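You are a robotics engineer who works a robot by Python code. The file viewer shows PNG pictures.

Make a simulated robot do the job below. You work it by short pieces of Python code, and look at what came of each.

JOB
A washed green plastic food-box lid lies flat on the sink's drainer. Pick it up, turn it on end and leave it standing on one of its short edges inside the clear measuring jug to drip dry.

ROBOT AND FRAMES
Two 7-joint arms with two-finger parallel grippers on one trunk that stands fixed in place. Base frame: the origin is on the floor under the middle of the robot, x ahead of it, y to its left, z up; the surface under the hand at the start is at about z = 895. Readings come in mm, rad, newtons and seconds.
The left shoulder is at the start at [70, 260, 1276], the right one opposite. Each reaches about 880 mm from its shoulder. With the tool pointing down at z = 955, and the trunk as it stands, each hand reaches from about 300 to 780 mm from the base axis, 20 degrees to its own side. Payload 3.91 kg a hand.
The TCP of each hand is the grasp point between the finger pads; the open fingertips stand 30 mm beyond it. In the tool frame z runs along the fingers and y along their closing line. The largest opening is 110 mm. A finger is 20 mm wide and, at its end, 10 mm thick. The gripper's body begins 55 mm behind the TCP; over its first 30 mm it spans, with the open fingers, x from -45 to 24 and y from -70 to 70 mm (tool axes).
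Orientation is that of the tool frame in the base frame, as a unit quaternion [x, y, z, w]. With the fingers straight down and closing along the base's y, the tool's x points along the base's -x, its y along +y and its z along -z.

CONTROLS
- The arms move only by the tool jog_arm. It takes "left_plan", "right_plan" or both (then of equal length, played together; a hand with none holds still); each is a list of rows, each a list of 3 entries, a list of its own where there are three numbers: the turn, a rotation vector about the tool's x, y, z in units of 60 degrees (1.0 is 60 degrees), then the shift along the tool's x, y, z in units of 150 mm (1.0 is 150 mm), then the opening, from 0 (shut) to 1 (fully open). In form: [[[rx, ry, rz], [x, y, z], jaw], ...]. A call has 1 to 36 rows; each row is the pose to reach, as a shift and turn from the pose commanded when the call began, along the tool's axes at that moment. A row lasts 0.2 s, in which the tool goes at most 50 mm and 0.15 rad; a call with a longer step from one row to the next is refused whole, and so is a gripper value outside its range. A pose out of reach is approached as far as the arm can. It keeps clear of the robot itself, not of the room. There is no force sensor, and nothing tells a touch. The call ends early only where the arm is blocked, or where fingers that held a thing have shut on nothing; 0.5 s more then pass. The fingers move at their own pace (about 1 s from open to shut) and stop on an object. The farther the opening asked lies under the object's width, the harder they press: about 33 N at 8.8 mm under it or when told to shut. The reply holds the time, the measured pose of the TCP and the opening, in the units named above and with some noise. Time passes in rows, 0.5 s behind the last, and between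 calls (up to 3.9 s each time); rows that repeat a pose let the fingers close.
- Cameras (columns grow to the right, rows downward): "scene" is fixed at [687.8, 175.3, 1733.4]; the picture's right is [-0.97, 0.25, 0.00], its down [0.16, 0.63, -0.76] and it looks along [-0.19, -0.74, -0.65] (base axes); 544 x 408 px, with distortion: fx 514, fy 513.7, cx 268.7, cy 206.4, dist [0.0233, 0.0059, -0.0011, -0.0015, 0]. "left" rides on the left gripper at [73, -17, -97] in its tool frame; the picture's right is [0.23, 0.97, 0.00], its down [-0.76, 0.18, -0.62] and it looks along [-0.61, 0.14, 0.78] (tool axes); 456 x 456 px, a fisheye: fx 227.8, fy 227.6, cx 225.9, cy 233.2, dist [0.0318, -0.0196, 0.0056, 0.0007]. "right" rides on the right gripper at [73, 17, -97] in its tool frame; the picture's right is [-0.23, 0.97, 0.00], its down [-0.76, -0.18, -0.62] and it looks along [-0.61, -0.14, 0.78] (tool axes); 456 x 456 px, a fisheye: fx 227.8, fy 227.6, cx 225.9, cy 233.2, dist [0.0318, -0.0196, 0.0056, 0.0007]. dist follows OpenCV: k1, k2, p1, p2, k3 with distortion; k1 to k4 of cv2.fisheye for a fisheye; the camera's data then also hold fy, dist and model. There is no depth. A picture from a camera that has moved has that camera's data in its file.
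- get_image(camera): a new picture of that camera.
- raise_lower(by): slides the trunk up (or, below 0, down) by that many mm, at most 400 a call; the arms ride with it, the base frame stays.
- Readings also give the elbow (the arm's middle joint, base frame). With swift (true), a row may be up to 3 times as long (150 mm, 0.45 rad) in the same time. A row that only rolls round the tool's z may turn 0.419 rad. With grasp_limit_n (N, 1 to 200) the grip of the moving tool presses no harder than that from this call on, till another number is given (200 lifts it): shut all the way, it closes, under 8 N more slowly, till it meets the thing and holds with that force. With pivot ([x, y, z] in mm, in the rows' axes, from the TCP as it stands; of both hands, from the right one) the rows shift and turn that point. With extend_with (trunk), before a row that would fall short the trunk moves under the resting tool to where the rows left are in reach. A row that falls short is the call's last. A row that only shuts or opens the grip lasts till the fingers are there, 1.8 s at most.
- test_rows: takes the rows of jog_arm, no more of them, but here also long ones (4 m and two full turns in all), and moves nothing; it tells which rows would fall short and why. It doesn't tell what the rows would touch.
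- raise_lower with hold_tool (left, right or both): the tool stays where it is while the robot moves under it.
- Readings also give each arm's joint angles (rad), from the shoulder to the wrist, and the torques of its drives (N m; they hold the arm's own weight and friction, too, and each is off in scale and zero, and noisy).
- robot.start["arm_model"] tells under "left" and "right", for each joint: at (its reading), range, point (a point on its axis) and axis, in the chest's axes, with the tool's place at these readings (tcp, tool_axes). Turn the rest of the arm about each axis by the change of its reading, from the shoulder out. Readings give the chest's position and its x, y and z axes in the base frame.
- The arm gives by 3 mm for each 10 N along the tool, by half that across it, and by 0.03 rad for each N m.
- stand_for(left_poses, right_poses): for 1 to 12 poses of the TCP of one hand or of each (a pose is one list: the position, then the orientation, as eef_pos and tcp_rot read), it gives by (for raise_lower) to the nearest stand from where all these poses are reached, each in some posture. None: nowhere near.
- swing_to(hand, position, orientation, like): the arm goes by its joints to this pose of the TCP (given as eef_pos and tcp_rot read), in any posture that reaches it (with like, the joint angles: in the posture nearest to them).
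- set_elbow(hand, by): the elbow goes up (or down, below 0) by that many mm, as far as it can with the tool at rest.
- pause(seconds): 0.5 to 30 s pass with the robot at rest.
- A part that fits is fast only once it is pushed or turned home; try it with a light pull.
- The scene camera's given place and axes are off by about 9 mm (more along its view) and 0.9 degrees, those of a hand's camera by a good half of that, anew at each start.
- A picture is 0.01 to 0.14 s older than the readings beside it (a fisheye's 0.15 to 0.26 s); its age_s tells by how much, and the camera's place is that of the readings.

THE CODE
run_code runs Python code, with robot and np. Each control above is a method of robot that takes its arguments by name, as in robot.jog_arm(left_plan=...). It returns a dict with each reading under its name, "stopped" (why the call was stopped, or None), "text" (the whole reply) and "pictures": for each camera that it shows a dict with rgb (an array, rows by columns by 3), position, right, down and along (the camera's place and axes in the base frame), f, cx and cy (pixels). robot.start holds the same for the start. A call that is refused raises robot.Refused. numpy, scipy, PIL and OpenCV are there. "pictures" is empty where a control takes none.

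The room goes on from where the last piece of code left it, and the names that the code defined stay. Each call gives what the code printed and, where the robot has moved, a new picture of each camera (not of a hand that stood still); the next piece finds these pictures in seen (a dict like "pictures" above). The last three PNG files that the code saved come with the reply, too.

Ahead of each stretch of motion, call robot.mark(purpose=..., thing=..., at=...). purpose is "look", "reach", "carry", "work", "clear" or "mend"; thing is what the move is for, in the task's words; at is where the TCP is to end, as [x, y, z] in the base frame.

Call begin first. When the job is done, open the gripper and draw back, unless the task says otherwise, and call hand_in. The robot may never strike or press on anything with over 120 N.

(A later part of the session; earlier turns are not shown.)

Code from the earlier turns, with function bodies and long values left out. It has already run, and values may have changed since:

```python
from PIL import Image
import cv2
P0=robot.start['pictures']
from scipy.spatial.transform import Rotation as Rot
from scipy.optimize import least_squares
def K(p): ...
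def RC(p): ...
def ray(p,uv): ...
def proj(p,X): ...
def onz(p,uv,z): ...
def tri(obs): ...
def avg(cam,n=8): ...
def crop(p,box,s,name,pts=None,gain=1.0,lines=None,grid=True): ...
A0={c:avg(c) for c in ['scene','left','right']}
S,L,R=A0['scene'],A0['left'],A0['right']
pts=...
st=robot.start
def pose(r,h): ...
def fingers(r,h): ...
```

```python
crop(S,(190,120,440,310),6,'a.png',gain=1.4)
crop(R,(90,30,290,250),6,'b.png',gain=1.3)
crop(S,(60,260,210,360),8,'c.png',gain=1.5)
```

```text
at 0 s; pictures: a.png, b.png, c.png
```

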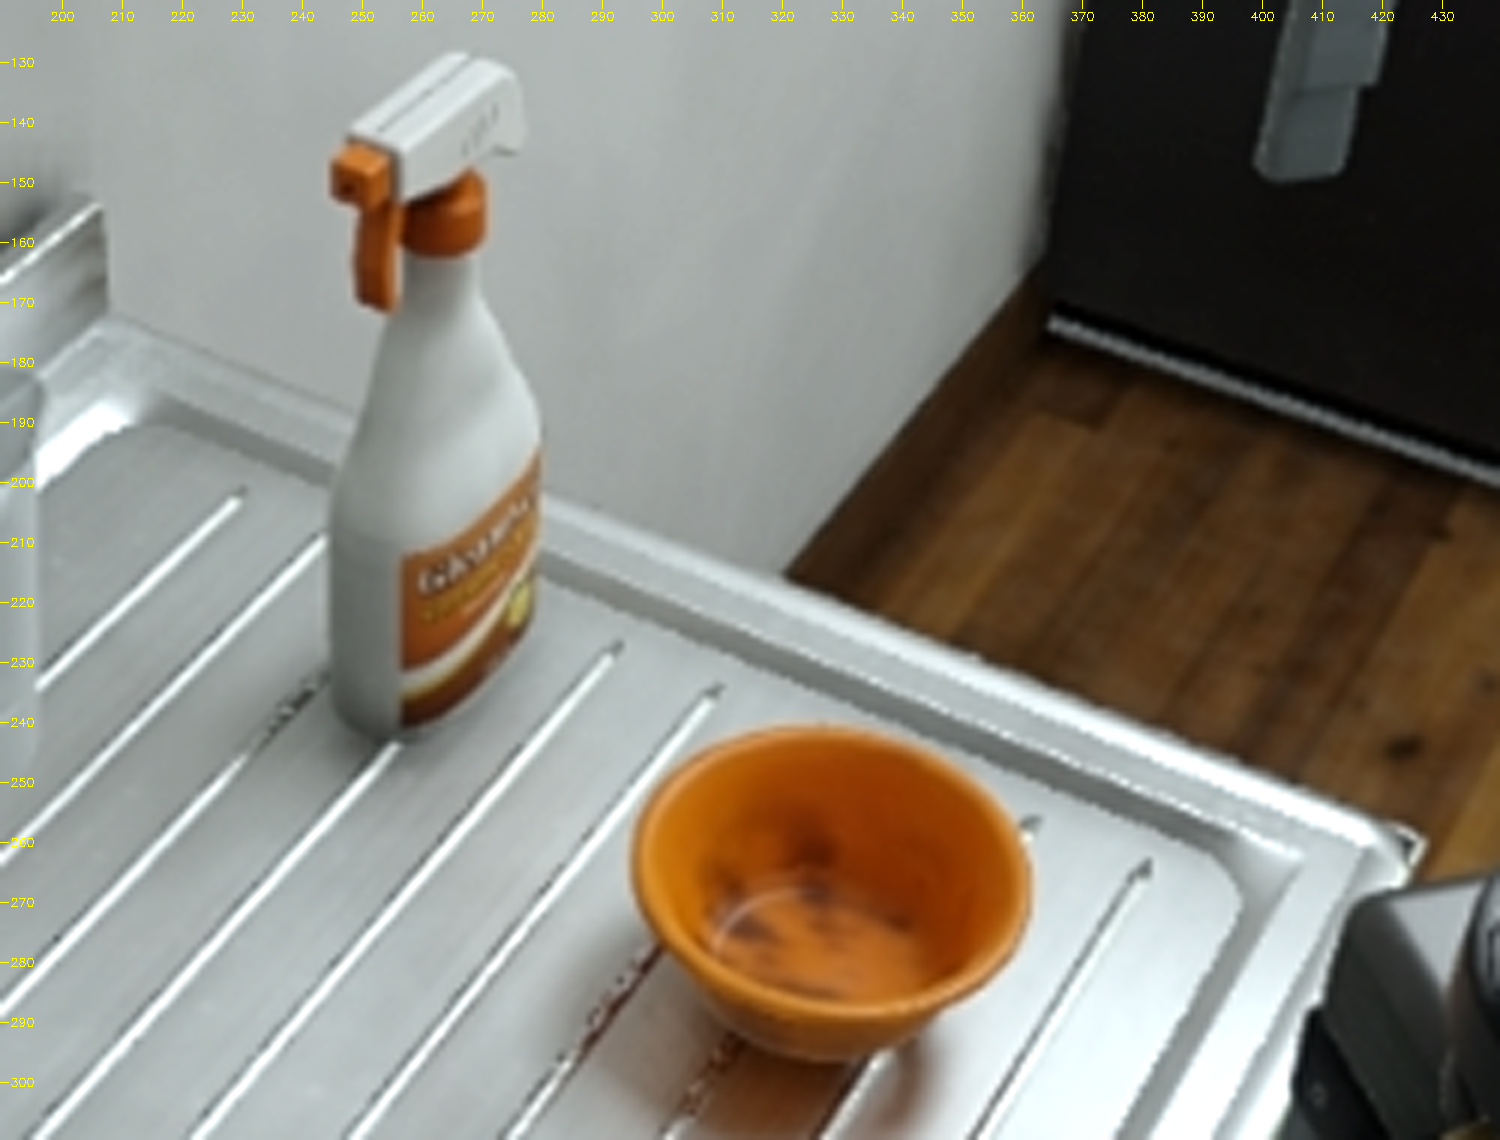

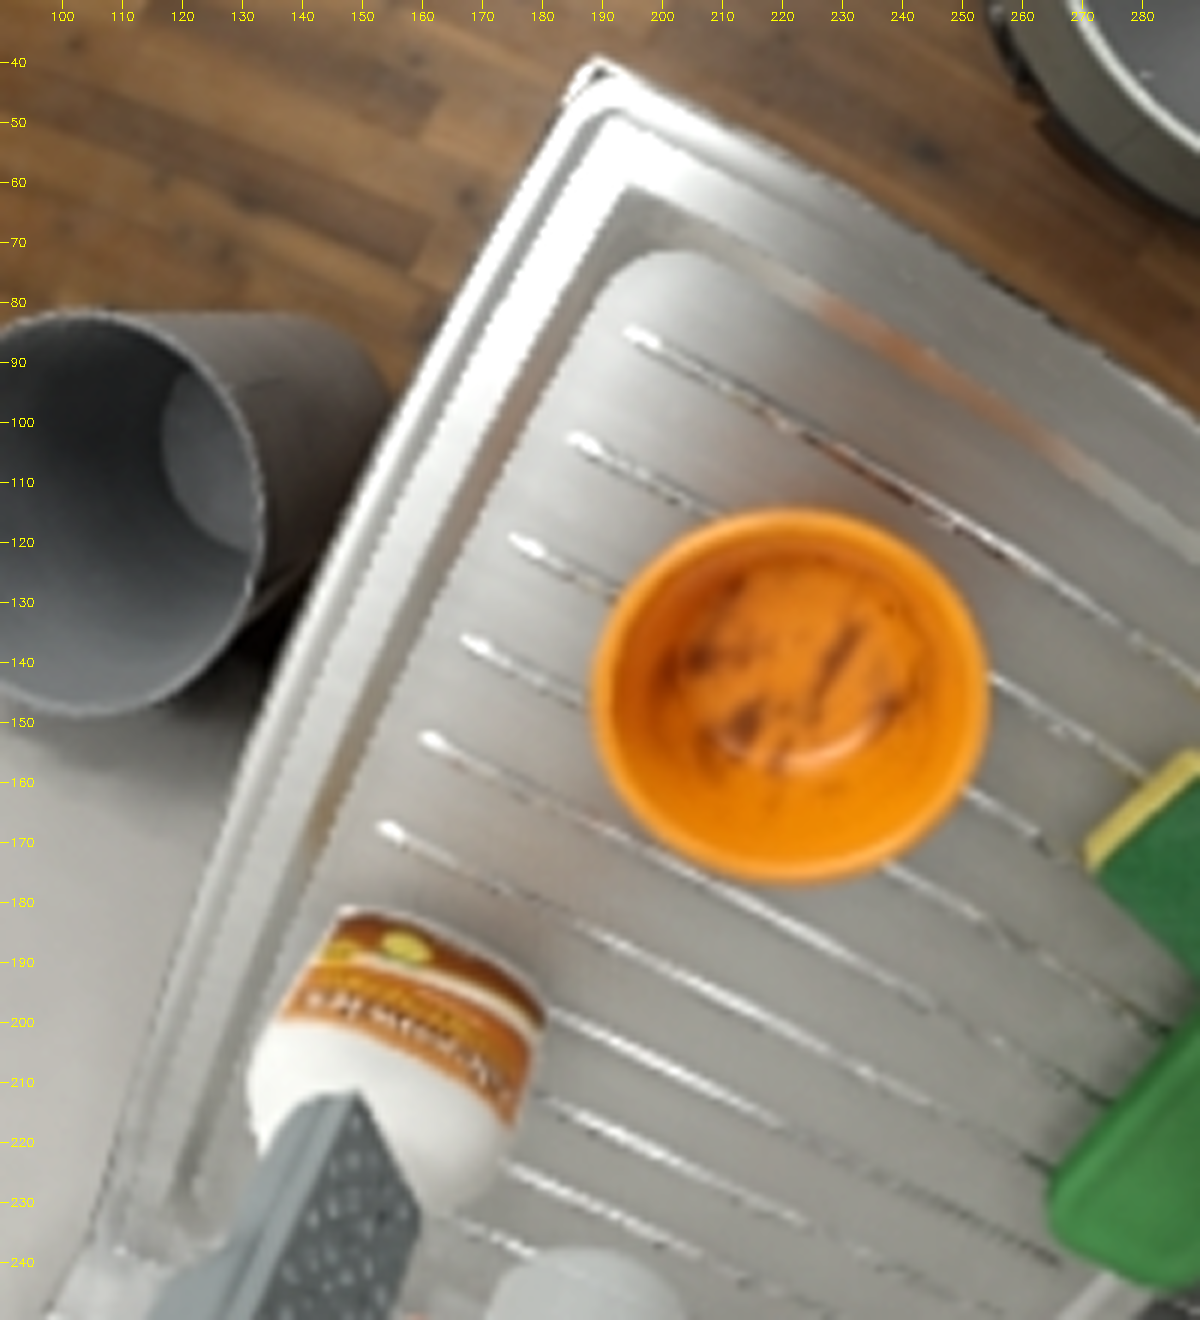

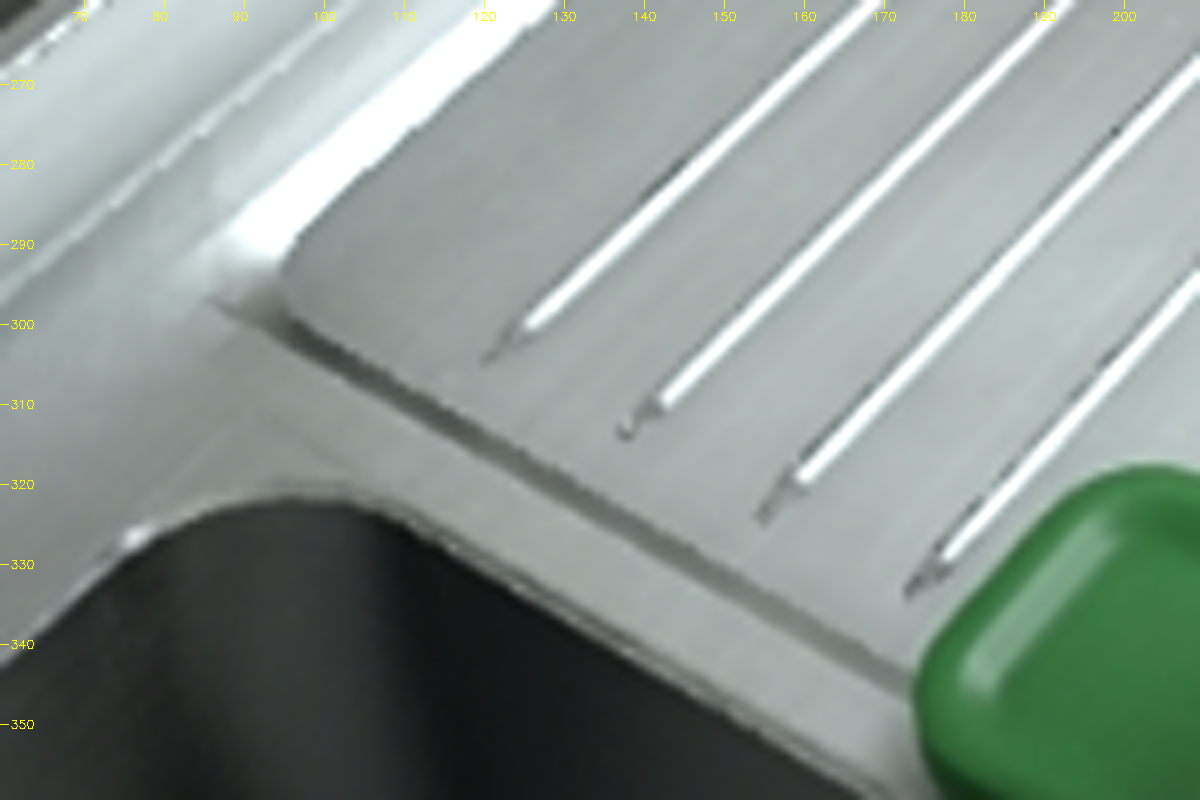

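```python
crop(R,(190,190,330,300),9,'a.png',gain=1.4)
crop(L,(0,0,160,160),7,'b.png',gain=1.2)
crop(R,(320,140,440,270),8,'c.png',gain=1.4)
```

```text
at 0 s; pictures: a.png, b.png, c.png
```

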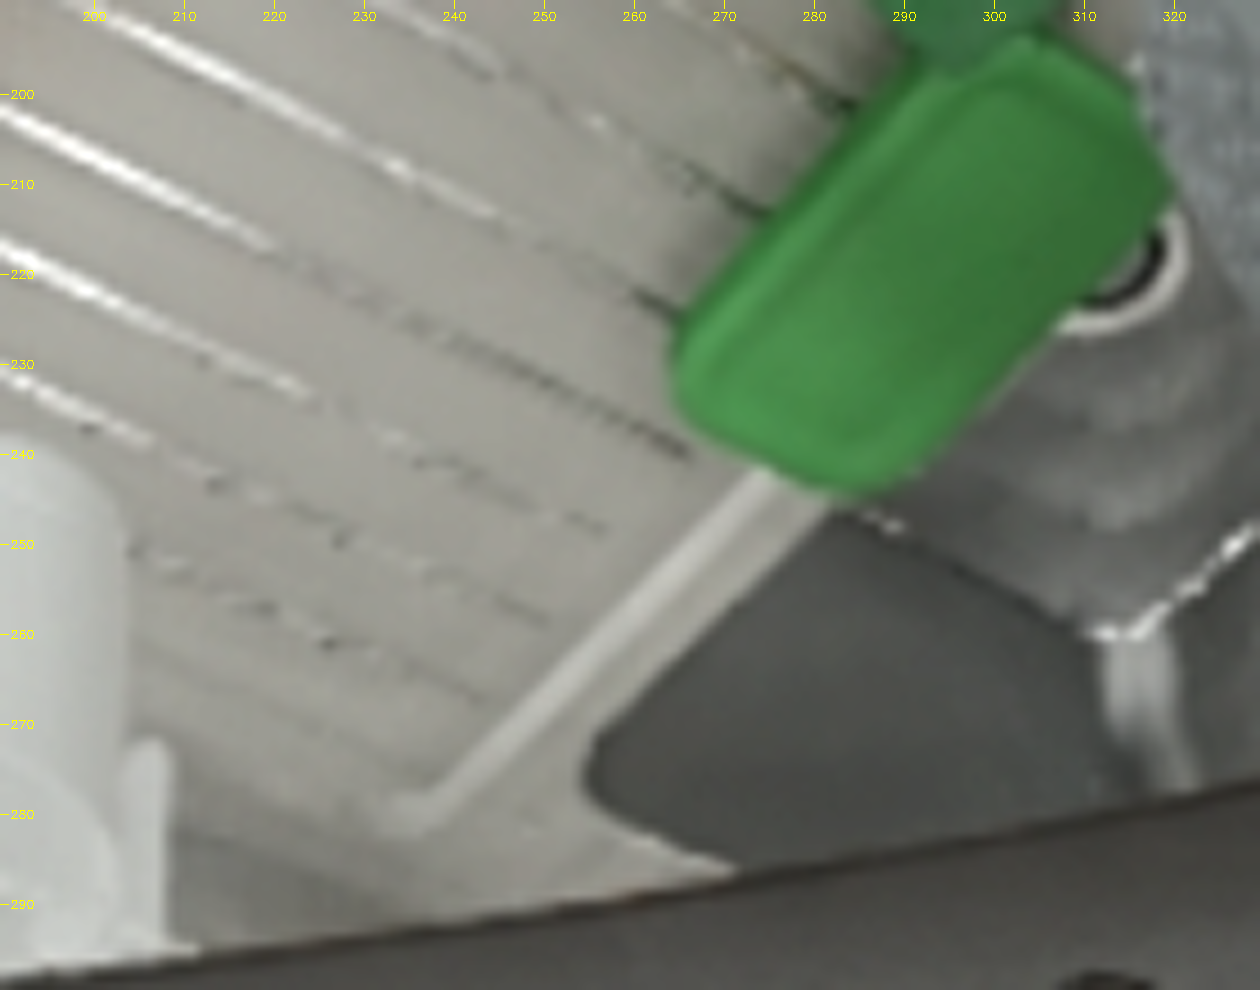

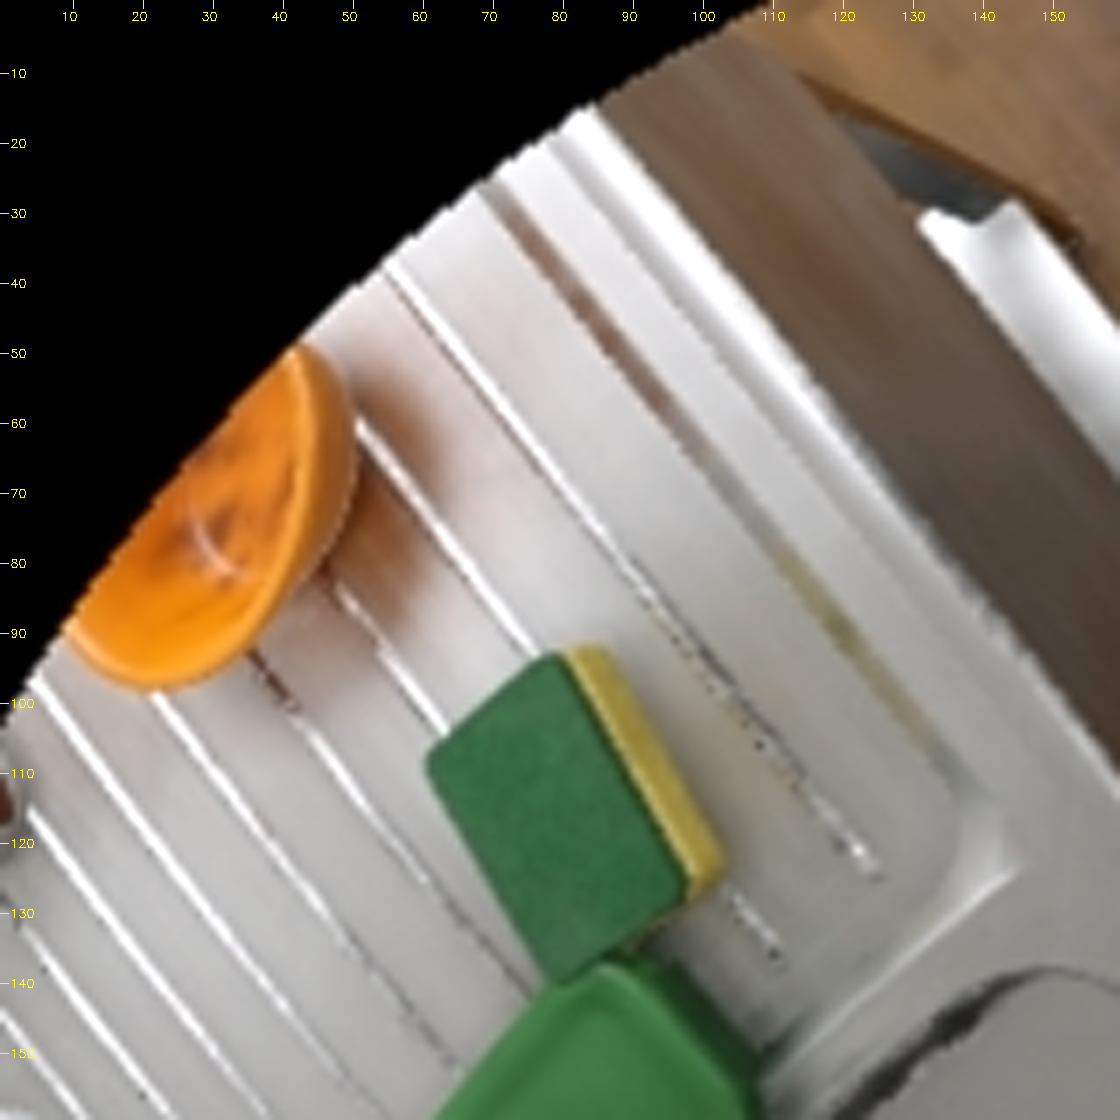

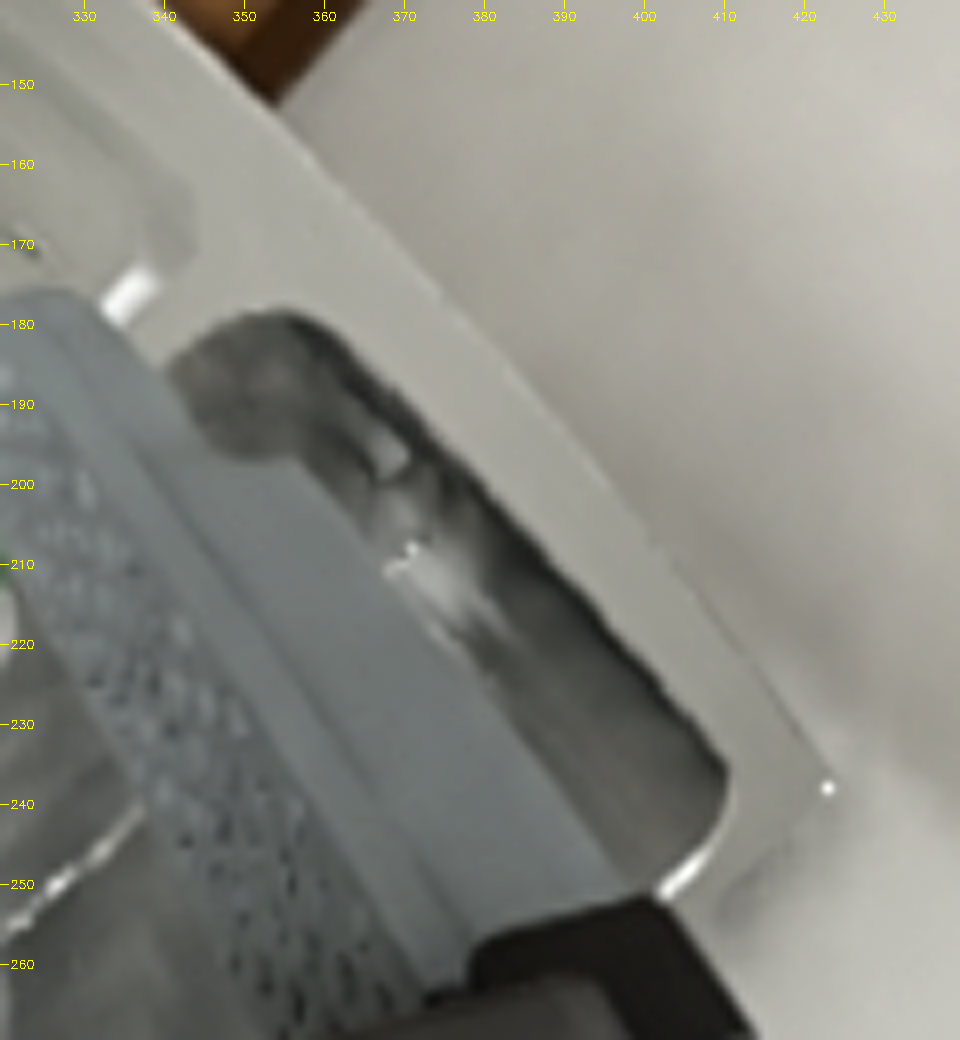

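```python
def corr(p,d):
    q=dict(p); M=RC(p); q['position']=np.array(p['position'])+M@d[:3]
    M2=M@Rot.from_rotvec(d[3:6]).as_matrix(); q['right'],q['down'],q['along']=M2.T
    return q
rs=[robot.get_image(camera='scene') for i in range(10)]
print(rs[0].keys())
views={'S':('scene',S),'L':('left',L),'R':('right',R)}
obs={
'spA':[('S',(294,317.5)),('R',(272.3,175.5)),('L',(60.5,108))],
'spB':[('S',(317.7,335.5)),('R',(290.7,158.8)),('L',(79,93))],
'spC':[('S',(287.5,366.3)),('R',(313,183)),('L',(96.5,126.5))],
'spD':[('S',(263,347)),('R',(295,197.5)),('L',(79.3,140))],
'n10':[('S',(296,403.5)),('R',(325,171.8)),('L',(125,124.7))],
'n9':[('S',(273.3,390.7)),('L',(111.5,137.5))],
'n4':[('S',(173,334)),('R',(266.5,240.5))],
'n3':[('S',(154.5,324.5)),('L',(56.5,195))],
'n2':[('S',(137.3,314.3)),('R',(251,259.5)),('L',(50,202.5))],
'n1':[('S',(120,304.7)),('R',(243.5,268)),('L',(44,209.3))],
'f10':[('S',(381,263)),('R',(193.5,84.3))],
'f9':[('S',(362.5,255.7)),('R',(184,102))],
'f6':[('S',(309.7,233.7)),('R',(159.3,152))],
'f5':[('S',(293.3,226.5)),('R',(152,166.8))],
'corner':[('S',(427,259.5)),('R',(189,39.3))],
'backtop':[('S',(206.5,153.5)),('R',(97.5,249.5))],
'drain':[('R',(312.3,217)),('L',(158.5,199))],
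'corner2':[('R',(424,238.3)),('L',(267.5,262.5))],
'lemon':[('S',(275.8,220.7)),('R',(157.3,187.3))],
'trig':[('S',(252.3,170.7)),('R',(159.3,249.5))],
'handle':[('S',(133.3,249.3)),('R',(206.5,272.5)),('L',(12,202.3))],
}
def mount(h,p,r):
    t,M=pose(r,h); q=dict(p); q['position']=M.T@(np.array(p['position'])-t)
    q['right'],q['down'],q['along']=(M.T@RC(p)).T; return q
MT={h:mount(h,P0[h],st) for h in ('left','right')}
for h in MT: print(MT[h]['position'],MT[h]['along'])
tips={'right':[(149,211.5),(159.5,232),(316,177.3),(316.3,202)],'left':[(134.7,174.3),(134.5,201),(307,209.5),(296,231)]}
screws={'right':[(94,324.3),(142,324.3),(312.3,305),(380.7,288.5)],'left':[(61.5,289.5),(135,308),(321,328.3),(370.7,327.7)]}
anch=[('S',st,'right',(-1,-1,0),(370,111.3)),('S',st,'right',(1,-1,0),(381.7,110)),('S',st,'right',(-1,1,0),(398.3,147)),('S',st,'right',(1,1,1),(413.7,149)),('S',st,'right',(-1,1,1),(401.3,150.3))]
ci={'scene':0,'left':1,'right':2}
def bundle(extra=None):
    names=list(obs)
    X0=[tri([(views[v][1],uv) for v,uv in obs[n]])[0] for n in names]
    def res(x,show=False):
        D=x[:18].reshape(3,6); g=x[18:25]; X=x[25:].reshape(-1,3)
        V={k:corr(p,D[ci[c]]) for k,(c,p) in views.items()}
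        r=[D[0,:3]/[5,5,8],D[0,3:]/.009,D[1:,:3].ravel()/3.5,D[1:,3:].ravel()/.006,[(g[0]-30)/2,(g[1]-10)/.7,(g[2]-55)/.5]]
        for n,P in zip(names,X):
            e=[(proj(V[v],P)[0]-uv)/.6 for v,uv in obs[n]]; r+=e
            if show: print(n,P.round(1),(np.array(e)*.6).round(1).tolist())
        for h in tips:
            m=corr(MT[h],D[ci[h]])
            e=(proj(m,[[g[1],-g[2],g[0]],[-g[1],-g[2],g[0]],[g[1],g[2],g[0]],[-g[1],g[2],g[0]]])-tips[h]).ravel(); r.append(e/1.)
            e2=(proj(m,[[g[3],-g[5],g[4]],[g[3],-g[6],g[4]],[g[3],g[6],g[4]],[g[3],g[5],g[4]]])-screws[h]).ravel(); r.append(e2/1.)
            if show: print(h,e.round(1),e2.round(1))
        for v,rr,h,(a,b,c),uv in anch:
            t,M=pose(rr,h); e=proj(V[v],t+M@[a*g[1],b*(rr[h+'_gripper_width']/2+10*c),g[0]])[0]-uv; r.append(e/1.2)
            if show: print('anch',e.round(1))
        if extra: r.append(extra(dict(zip(names,X))))
        return np.concatenate(r)
    s=least_squares(res,np.r_[np.zeros(18),30,10,55,22,-62,50,30,np.ravel(X0)],loss='soft_l1',x_scale='jac')
    res(s.x,True); D=s.x[:18].reshape(3,6); print(D.round(4),s.x[18:25].round(1))
    return D,dict(zip(names,s.x[25:].reshape(-1,3)))
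np.set_printoptions(suppress=True,linewidth=160)
D,XX=bundle()
```

```text
dict_keys(['stopped', 'text', 'taken', 'pictures'])
[ 72.83285437 -16.35436715 -97.2       ] [-0.60637593  0.14130118  0.78252297]
[ 73.76145244  19.34756145 -97.3       ] [-0.60712265 -0.1411008   0.78197995]
spA [ 476.  -420.7  923.6] [[-0.2, -0.0], [0.1, -0.0], [-0.0, -0.2]]
spB [ 443.  -372.2  921. ] [[0.1, 0.2], [-0.0, -0.0], [-0.2, 0.1]]
spC [ 515.6 -321.8  922.9] [[0.1, -0.2], [-0.1, -0.0], [0.3, 0.2]]
spD [ 549.3 -370.1  922.3] [[-0.2, 0.1], [0.2, 0.1], [-0.3, -0.5]]
n10 [ 512.5 -272.3  881. ] [[-0.3, 0.2], [0.3, 0.2], [-0.3, -1.8]]
n9 [ 546.8 -298.1  893.7] [[-0.0, -0.1], [0.1, -0.0]]
n4 [ 705.9 -460.8  888. ] [[0.1, 0.1], [-0.1, 0.2]]
n3 [ 739.3 -494.3  884.7] [[-0.0, -0.0], [0.1, -0.0]]
n2 [ 769.8 -520.9  892.5] [[0.2, -0.1], [-0.3, -0.3], [0.3, 1.3]]
n1 [ 802.2 -552.   894.2] [[0.2, -0.2], [-0.3, -0.4], [0.7, 2.0]]
f10 [ 234.4 -547.1  889.1] [[0.2, 0.1], [-0.1, 0.2]]
f9 [ 266.7 -578.1  888.8] [[-0.0, -0.0], [0.0, -0.0]]
f6 [ 363.7 -672.1  891. ] [[-0.1, -0.1], [0.1, -0.1]]
f5 [ 395.  -704.8  891.2] [[-0.1, -0.1], [0.1, -0.1]]
corner [ 133.7 -528.3  897. ] [[-0.1, -0.0], [0.0, -0.1]]
backtop [ 563.4 -956.   959.6] [[-0.1, -0.4], [0.3, -0.5]]
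drain [ 870.2 -229.8  605.5] [[-0.0, 0.5], [0.1, -0.3]]
corner2 [827.7 163.1 908.4] [[0.0, -0.8], [-0.1, 0.4]]
lemon [ 440.6 -699.3  923.2] [[-0.0, -0.0], [0.0, -0.0]]
trig [ 501.2 -676.3 1091.8] [[0.3, 0.9], [-0.3, 0.7]]
handle [ 766.5 -669.1  926.1] [[0.2, 1.1], [-0.3, 0.7], [-0.5, 0.0]]
right [ 0.6 -0.3  0.8  0.2 -0.3 -0.3  0.   0.2] [-0.2  0.4 -0.2  0.2 -0.1 -0.2 -0.1 -0.3]
left [ 0.4 -0.1  0.  -0.5  0.2 -0.   0.   0.5] [ 0.  -0.1  0.   0.1 -0.1  0.2 -0.3 -0.1]
anch [ 0.9 -0.3]
anch [-0.3 -0.1]
anch [ 0.2 -0.6]
anch [-1.  -0.6]
anch [-0.  -0.4]
[[-1.4835 -2.168  13.9218  0.0037  0.0056 -0.0229]
 [ 1.7415 -1.6228  2.7161  0.0005  0.0033 -0.0018]
 [-5.1172 -1.8062 -1.9742 -0.0045 -0.0095  0.0006]] [ 29.2   9.6  56.1  22.7 -65.4  46.6  25.6]
at 0 s; pictures: none, as the robot has not moved
```

```python
def nominal(h):
    s=1 if h=='right' else -1
    q=dict(P0[h]); q['position']=np.array([73,17*s,-97.])
    al=np.array([-0.6067,-0.1412*s,0.7823]); al/=np.linalg.norm(al)
    ri=np.array([-0.1412*s,0.6067,0]); ri/=np.linalg.norm(ri)
    q['right'],q['down'],q['along']=ri,np.cross(al,ri),al; return q
MT={h:nominal(h) for h in MT}; print(MT['right']['down'],R['position'],L['position'])
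def flat(X):
    z=np.array([X[n][2] for n in X if n[0] in 'nf' and n[1].isdigit()]); z2=np.array([X[n][2] for n in X if n.startswith('sp')])
    return np.r_[(z-z.mean())/.5,(z2-z2.mean())/1.,(z.mean()-892)/6]
D,XX=bundle(flat)
Sc,Lc,Rc=corr(S,D[0]),corr(L,D[1]),corr(R,D[2])
def ortho(p,z,x0,x1,y0,y1,s):
    # picture: up = +x, left = +y
    xs=np.arange(x1,x0,-1/s); ys=np.arange(y1,y0,-1/s)
    Y,X=np.meshgrid(ys,xs); uv=proj(p,np.c_[X.ravel(),Y.ravel(),np.full(X.size,z)]).astype(np.float32)
    im=cv2.remap(p['rgb'],uv[:,0].reshape(X.shape),uv[:,1].reshape(X.shape),cv2.INTER_CUBIC)
    im=(im*1.4).clip(0,255).astype(np.uint8)
    for x in range((x0//100+1)*100,x1,100):
        a=int((x1-x)*s); cv2.line(im,(0,a),(im.shape[1],a),(255,255,0),1); cv2.putText(im,'x%d'%x,(2,a-3),0,.45,(255,0,0),1)
    for y in range((y0//100+1)*100,y1,100):
        a=int((y1-y)*s); cv2.line(im,(a,0),(a,im.shape[0]),(255,255,0),1); cv2.putText(im,'y%d'%y,(a+2,12),0,.45,(255,0,0),1)
    return im
Image.fromarray(ortho(Sc,895,100,1050,-1000,-100,1.2)).save('a.png')
Image.fromarray(ortho(Rc,895,100,1050,-1000,-100,1.2)).save('b.png')
Image.fromarray(np.hstack([ortho(p,912,480,760,-500,-260,2.2) for p in (Sc,Rc,Lc)])).save('c.png')
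```

```text
[-0.76193088 -0.17732758 -0.62290952] [ 241.1 -469.4 1414.1] [ 381.8  -73.6 1382.2]
spA [ 475.4 -418.5  924.7] [[-0.3, 0.1], [-0.1, -0.0], [0.1, -0.3]]
spB [ 442.4 -369.5  924.1] [[0.2, 0.0], [0.2, 0.2], [-0.4, 0.1]]
spC [ 514.8 -319.8  924.6] [[0.0, -0.1], [-0.2, -0.1], [0.3, 0.1]]
spD [ 548.4 -367.7  924.4] [[-0.2, 0.1], [0.3, 0.1], [-0.3, -0.5]]
n10 [ 512.4 -266.9  890.7] [[-0.0, -0.2], [2.5, 1.4], [-0.2, -0.6]]
n9 [ 545.7 -298.5  891. ] [[-0.4, 0.1], [0.1, -0.8]]
n4 [ 704.2 -457.6  890.8] [[0.1, -0.2], [0.2, 0.3]]
n3 [ 736.8 -487.8  890.8] [[0.3, -0.2], [0.1, 0.7]]
n2 [ 768.4 -519.8  891. ] [[0.1, 0.0], [-0.7, -0.8], [0.4, 0.8]]
n1 [ 801.  -552.1  891. ] [[0.1, -0.0], [-1.0, -1.2], [0.8, 1.3]]
f10 [ 234.2 -543.8  890.9] [[0.3, 0.2], [-0.1, 0.3]]
f9 [ 266.5 -574.6  890.9] [[0.1, -0.0], [-0.0, 0.1]]
f6 [ 363.  -669.3  890.9] [[-0.1, 0.1], [-0.1, -0.2]]
f5 [ 394.1 -702.   890.9] [[-0.2, 0.0], [-0.0, -0.2]]
corner [ 134.3 -524.6  899.8] [[-0.0, -0.0], [0.0, -0.0]]
backtop [ 562.1 -953.4  958.4] [[-0.2, -0.6], [0.4, -0.6]]
drain [ 867.7 -228.1  609. ] [[-0.0, 0.3], [0.1, -0.2]]
corner2 [824.7 162.3 911.3] [[0.0, -1.2], [-0.2, 0.5]]
lemon [ 439.7 -696.3  923.6] [[0.0, 0.0], [-0.0, 0.0]]
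trig [ 500.6 -674.  1091.6] [[0.3, 0.9], [-0.4, 0.8]]
handle [ 764.8 -666.2  926.9] [[0.1, 0.8], [-0.2, 0.6], [-0.5, -0.1]]
right [ 0.6 -0.4  0.8  0.2 -0.3 -0.3  0.   0.2] [-0.3  0.3 -0.2  0.2 -0.  -0.2 -0.  -0.2]
left [ 0.3 -0.1 -0.  -0.5  0.2 -0.1  0.   0.4] [ 0.  -0.1  0.1  0.1 -0.1  0.1 -0.3 -0.2]
anch [ 0.8 -0.5]
anch [-0.4 -0.4]
anch [ 0.1 -0.6]
anch [-1.  -0.5]
anch [-0.1 -0.3]
[[-2.6445 -4.5192 15.2344  0.0004  0.0078 -0.0249]
 [ 2.2913 -1.2498  3.1906  0.0015  0.0038 -0.0014]
 [-2.9892 -2.6289 -2.522  -0.0047 -0.0093  0.0034]] [ 29.2   9.5  56.   22.5 -65.   46.5  25.5]
at 0 s; pictures: a.png, b.png, c.png
```

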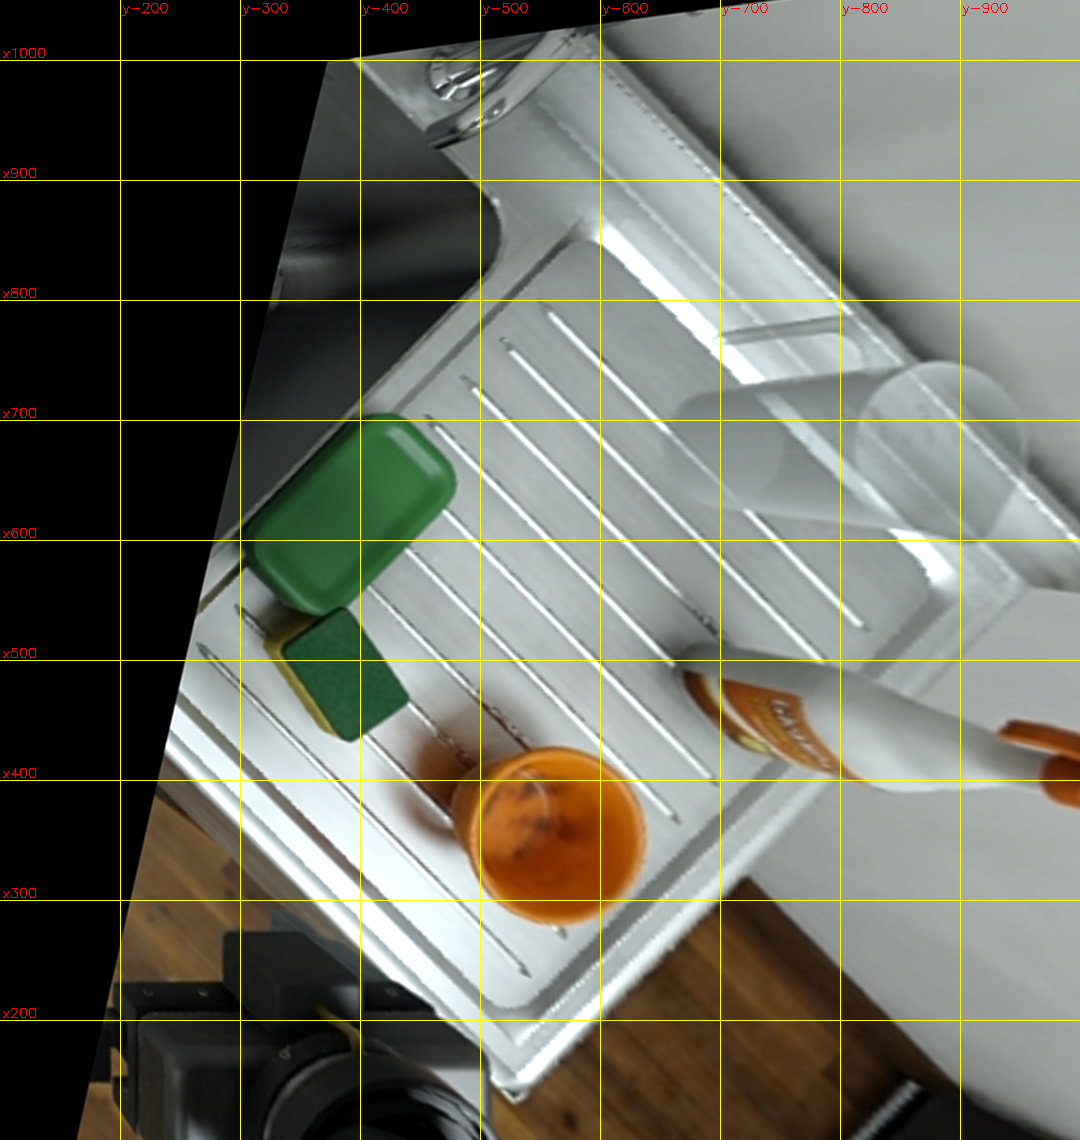

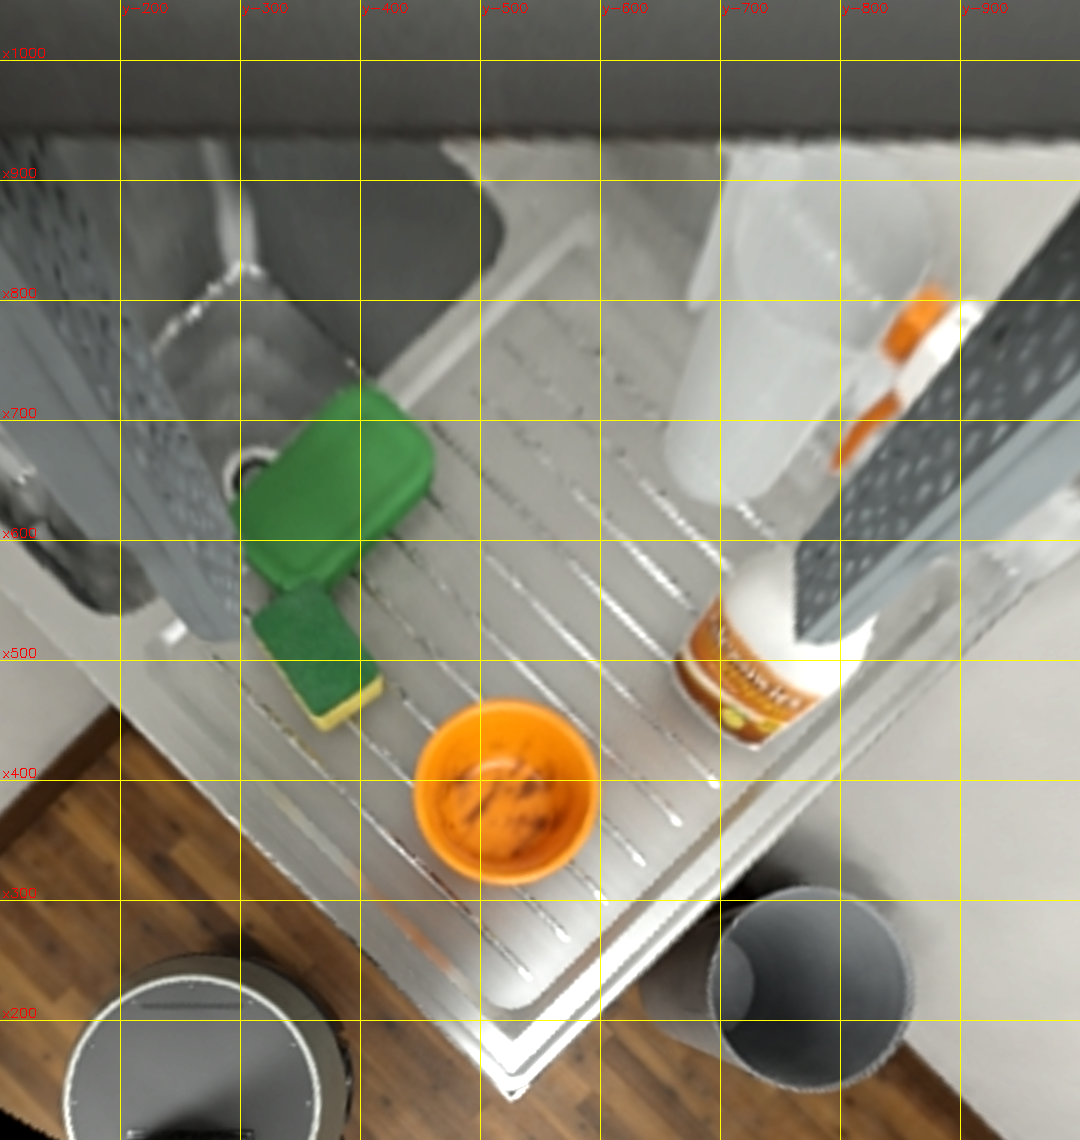

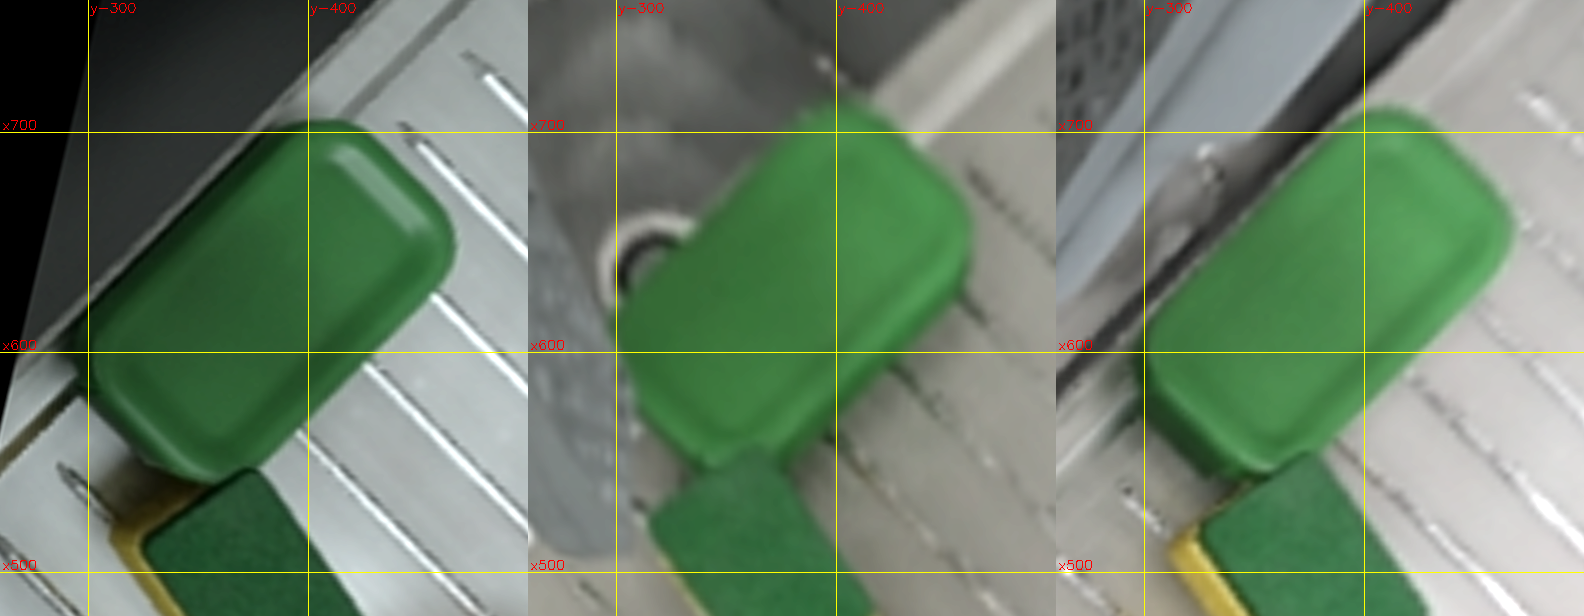

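```python
from scipy.spatial import ConvexHull
from scipy.ndimage import map_coordinates
U=np.array([1,-1,0])/2**.5; V=np.array([1,1,0])/2**.5; Z=np.array([0,0,1.])
B=np.array([U,V,Z]).T
def W(u,v,z): return B@np.array([u,v,z],float)
def uvz(X): return np.array(X)@B
def green_edge(p,box,thr=0.5,s=6):
    x0,y0,x1,y1=box
    im=cv2.resize(p['rgb'][y0:y1,x0:x1].astype(np.float32),None,fx=s,fy=s,interpolation=cv2.INTER_CUBIC)
    g=(im[...,1]-(im[...,0]+im[...,2])/2)/(im[...,1]+5)
    m=(g>0.2).astype(np.uint8)
    c=max(cv2.findContours(m,cv2.RETR_EXTERNAL,cv2.CHAIN_APPROX_NONE)[0],key=len)[:,0].astype(float)
    return ((c+.5)/s-.5+[x0,y0])[::s*2]
eS=green_edge(S,(165,310,275,400)); eS=eS[~((eS[:,0]>259)&(eS[:,1]<362))&(eS[:,0]<271)]
eR=green_edge(R,(258,188,325,250)); eR=eR[~((eR[:,1]<198)&(eR[:,0]<306))&~((eR[:,0]>314)&(eR[:,1]<212))&(eR[:,1]>193)]
eL=green_edge(L,(48,132,115,200)); eL=eL[~((eL[:,1]<143)&(eL[:,0]<92))]
def rrect(a,b,r,n=10):
    o=[]
    for k,(sx,sy) in enumerate([(1,1),(-1,1),(-1,-1),(1,-1)]):
        t=np.linspace(0,np.pi/2,n)+k*np.pi/2
        o.append(np.c_[sx*(a-r)+r*np.cos(t),sy*(b-r)+r*np.sin(t)])
    o=np.vstack(o); return np.vstack([o,o[:1]])
def lidframe(x): return W(*x[:3]),B@Rot.from_euler('xyz',x[3:6],degrees=True).as_matrix()
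def lidrings(x,fr=None):
    c,M=fr if fr else lidframe(x); Ln,Wd,r,h=x[6:10]; out=[]
    for ins,zz in [(0,0),(0,h-3),(1,h-1),(3,h)]:
        o=rrect(Ln/2-ins,Wd/2-ins,r-ins); out.append(c+np.c_[o,np.full(len(o),zz)]@M.T)
    return out
def sd(p,X,e):
    H=ConvexHull(proj(p,X)).equations; return (e@H[:,:2].T+H[:,2]).max(1)
def fitlid(data,x0):
    def res(x):
        X=np.vstack(lidrings(x)); return np.concatenate([sd(p,X,e) for p,e in data]+[[x[4]/1.]])
    s=least_squares(res,x0,loss='soft_l1',f_scale=.5); print(s.x.round(1),np.std(s.fun)); return s.x
xl=fitlid([(Sc,eS),(Rc,eR),(Lc,eL)],[710,173,897,3,0,0,165,97,25,14])
crop(Sc,(160,300,330,408),8,'a.png',gain=1.8,pts=eS,lines=lidrings(xl)[::3])
crop(Rc,(250,170,340,260),10,'b.png',gain=1.4,pts=eR,lines=lidrings(xl)[::3])
crop(Lc,(40,120,130,210),10,'c.png',gain=1.4,pts=eL,lines=lidrings(xl)[::3])
for n in XX: print(n,uvz(XX[n]).round(1))
```

```text
[708.  173.3 900.    0.8  -0.    0.3 170.1  96.7  29.   22.8] 1.2624194169828997
spA [632.1  40.2 924.7]
spB [574.1  51.6 924.1]
spC [590.1 138.  924.6]
spD [647.7 127.8 924.4]
n10 [551.1 173.6 890.7]
n9 [597.  174.8 891. ]
n4 [821.5 174.4 890.8]
n3 [865.9 176.  890.8]
n2 [911.  175.8 891. ]
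n1 [956.8 176.  891. ]
f10 [ 550.1 -218.9  890.9]
f9 [ 594.7 -217.8  890.9]
f6 [ 730.  -216.6  890.9]
f5 [ 775.1 -217.7  890.9]
corner [ 465.9 -276.   899.8]
backtop [1071.6 -276.7  958.4]
drain [774.8 452.3 609. ]
corner2 [468.4 697.9 911.3]
lemon [ 803.2 -181.4  923.6]
trig [ 830.6 -122.6 1091.6]
handle [1011.8   69.7  926.9]
at 0 s; pictures: a.png, b.png, c.png
```

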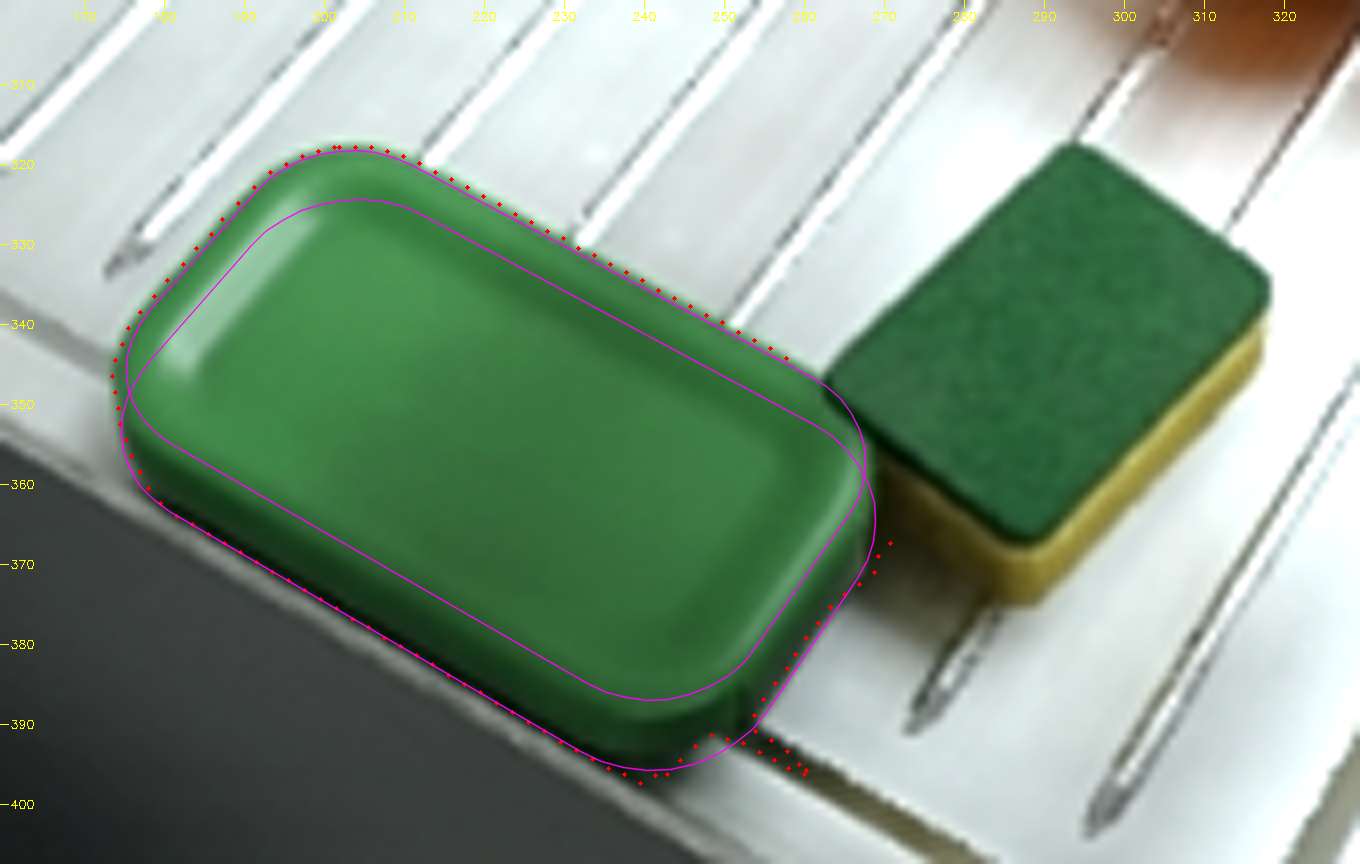

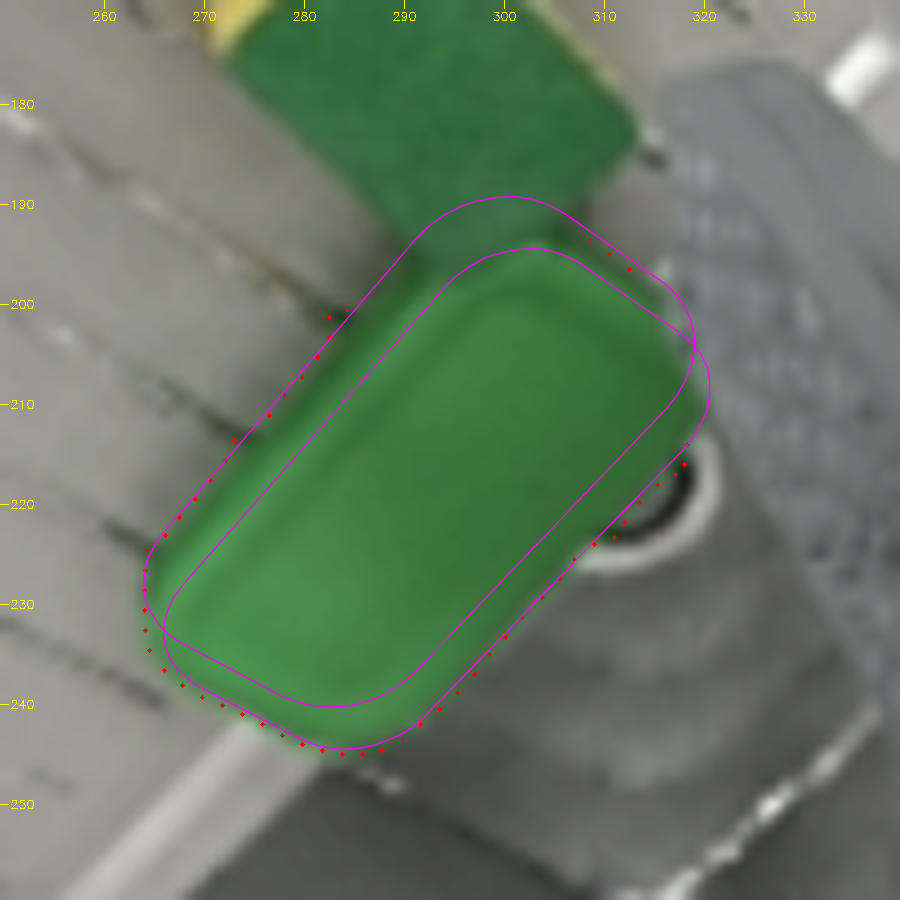

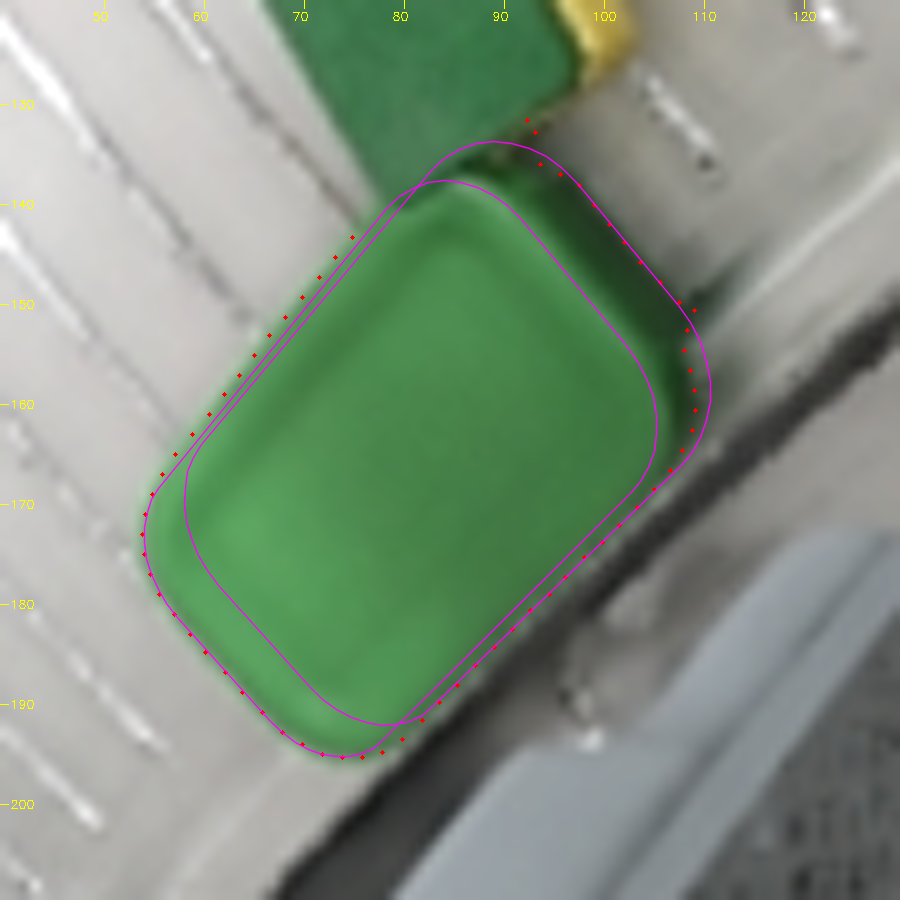

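```python
def px(box,s,pts): return (np.array(pts,float)+.5)/s-.5+box[:2]
bS=np.array((110,160)); bR=np.array((140,225)); bL=np.array((0,140))
rimS=px(bS,10,[(281,380),(292,328),(330,270),(400,217),(480,185),(560,174),(300,437),(380,498),(450,521),(540,532),(620,526),(665,512)])
rimR=px(bR,12,[(243,715),(275,780),(330,825),(400,860),(480,882),(757,750),(740,690),(690,630),(620,590),(540,570),(735,820)])
botS=px(bS,10,[(475,957),(540,983),(620,992),(700,982),(780,948),(840,895),(560,700),(640,684),(720,690),(790,715)])
botR=px(bR,12,[(405,215),(450,180),(520,157),(600,157),(680,182),(740,235)])
botL=px(bL,10,[(10,185),(60,205),(105,250),(135,310),(148,370)])
sideS=px(bS,10,[(330,560),(375,700),(420,840),(445,905),(862,500),(863,650),(863,800)])
sideR=px(bR,12,[(380,280),(340,400),(310,480),(770,330),(772,430),(766,530)])
def circ(c,r,n=60):
    t=np.linspace(0,2*np.pi,n); return np.array(c)+np.c_[r*np.cos(t),r*np.sin(t),0*t]
def jugr(x): return circ(W(*x[:3]),x[3]),circ(W(*x[4:7]),x[7])
def res(x):
    a,b=jugr(x); ab=np.vstack([a,b])
    return np.r_[sd(Sc,a,rimS),sd(Rc,a,rimR),sd(Sc,b,botS),sd(Rc,b,botR),sd(Lc,b,botL)]
s=least_squares(res,[972,-22,1030,58,972,-22,893,48]); xj=s.x; print(xj.round(1),s.fun.round(1))
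ab=np.vstack(jugr(xj)); print(sd(Sc,ab,sideS).round(1),sd(Rc,ab,sideR).round(1))
print('spout',uvz(onz(Sc,px(bS,10,[(872,240)]),xj[2])))
crop(Sc,(110,160,220,275),10,'a.png',gain=1.6,lines=jugr(xj))
crop(Rc,(140,225,225,310),12,'b.png',gain=1.4,lines=jugr(xj))
eS=px(np.array((160,300)),8,[(113,385),(125,338),(200,247),(275,170),(345,144),(410,157),(580,246),(740,329),(800,362),(120,445),(148,490),(300,580),(450,665),(590,747),(640,760),(690,745),(873,480)])
eR=px(np.array((250,170)),10,[(143,600),(152,650),(190,690),(260,722),(340,752),(400,735),(500,645),(575,563),(700,420),(165,535),(240,450),(330,350),(400,278),(600,258),(650,295)])
eL=px(np.array((40,120)),10,[(140,540),(160,485),(250,360),(350,243),(165,600),(230,678),(290,738),(345,760),(400,740),(500,645),(600,540),(675,455),(690,400)])
xl=fitlid([(Sc,eS),(Rc,eR),(Lc,eL)],[710,173,897,3,0,0,165,97,25,14])
crop(Sc,(160,300,330,408),8,'c.png',gain=3,pts=eS,lines=lidrings(xl)[::3])
print('ledge',uvz(onz(Sc,[(110,325.5),(140,343),(165,358),(200,379),(240,402.5)],900)).round(1),uvz(onz(Rc,[(258,270),(270,257.5),(280,247.5)],900)).round(1))
print('step',uvz(onz(Sc,[(140,324.5),(270,399)],891)).round(1),uvz(onz(Sc,[(140,328.5),(270,403)],900)).round(1))
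```

```text
[ 977.9  -18.  1038.6   59.8  976.6  -16.9  895.9   50.2] [-0.  -0.3 -0.1  0.2  0.3 -0.1  0.1 -0.1 -0.1  0.2  0.4  0.  -0.3  0.1  0.1  0.1  0.2 -0.4 -0.2  0.2  0.2 -0.3  0.1  0.1 -0.  -0.   0.2  0.3  0.5 -0.  -0.
 -0.2 -0.2  0.6  0.1 -0.  -0.   0.1 -0.2 -0.4 -0.6 -0.3 -0.3 -0.3]
[-0.2 -0.8 -1.4 -1.6  0.3  0.3  0.3] [ 0.3 -0.1 -0.1 -0.1  0.2 -0.1]
spout [[ 946.71497174  -80.40572965 1038.56638995]]
[709.5 173.  903.9  -0.1   0.2   0.5 166.6  96.9  27.6  18.6] 0.30184273710510506
ledge [[931.1 228.  900. ]
 [855.7 227.6 900. ]
 [795.4 227.9 900. ]
 [715.6 228.2 900. ]
 [631.1 227.6 900. ]] [[934.9 224.4 900. ]
 [866.7 221.9 900. ]
 [815.9 221.7 900. ]]
step [[889.8 191.6 891. ]
 [593.3 190.7 891. ]] [[877.9 203.  900. ]
 [587.1 201.3 900. ]]
at 0 s; pictures: a.png, b.png, c.png
```

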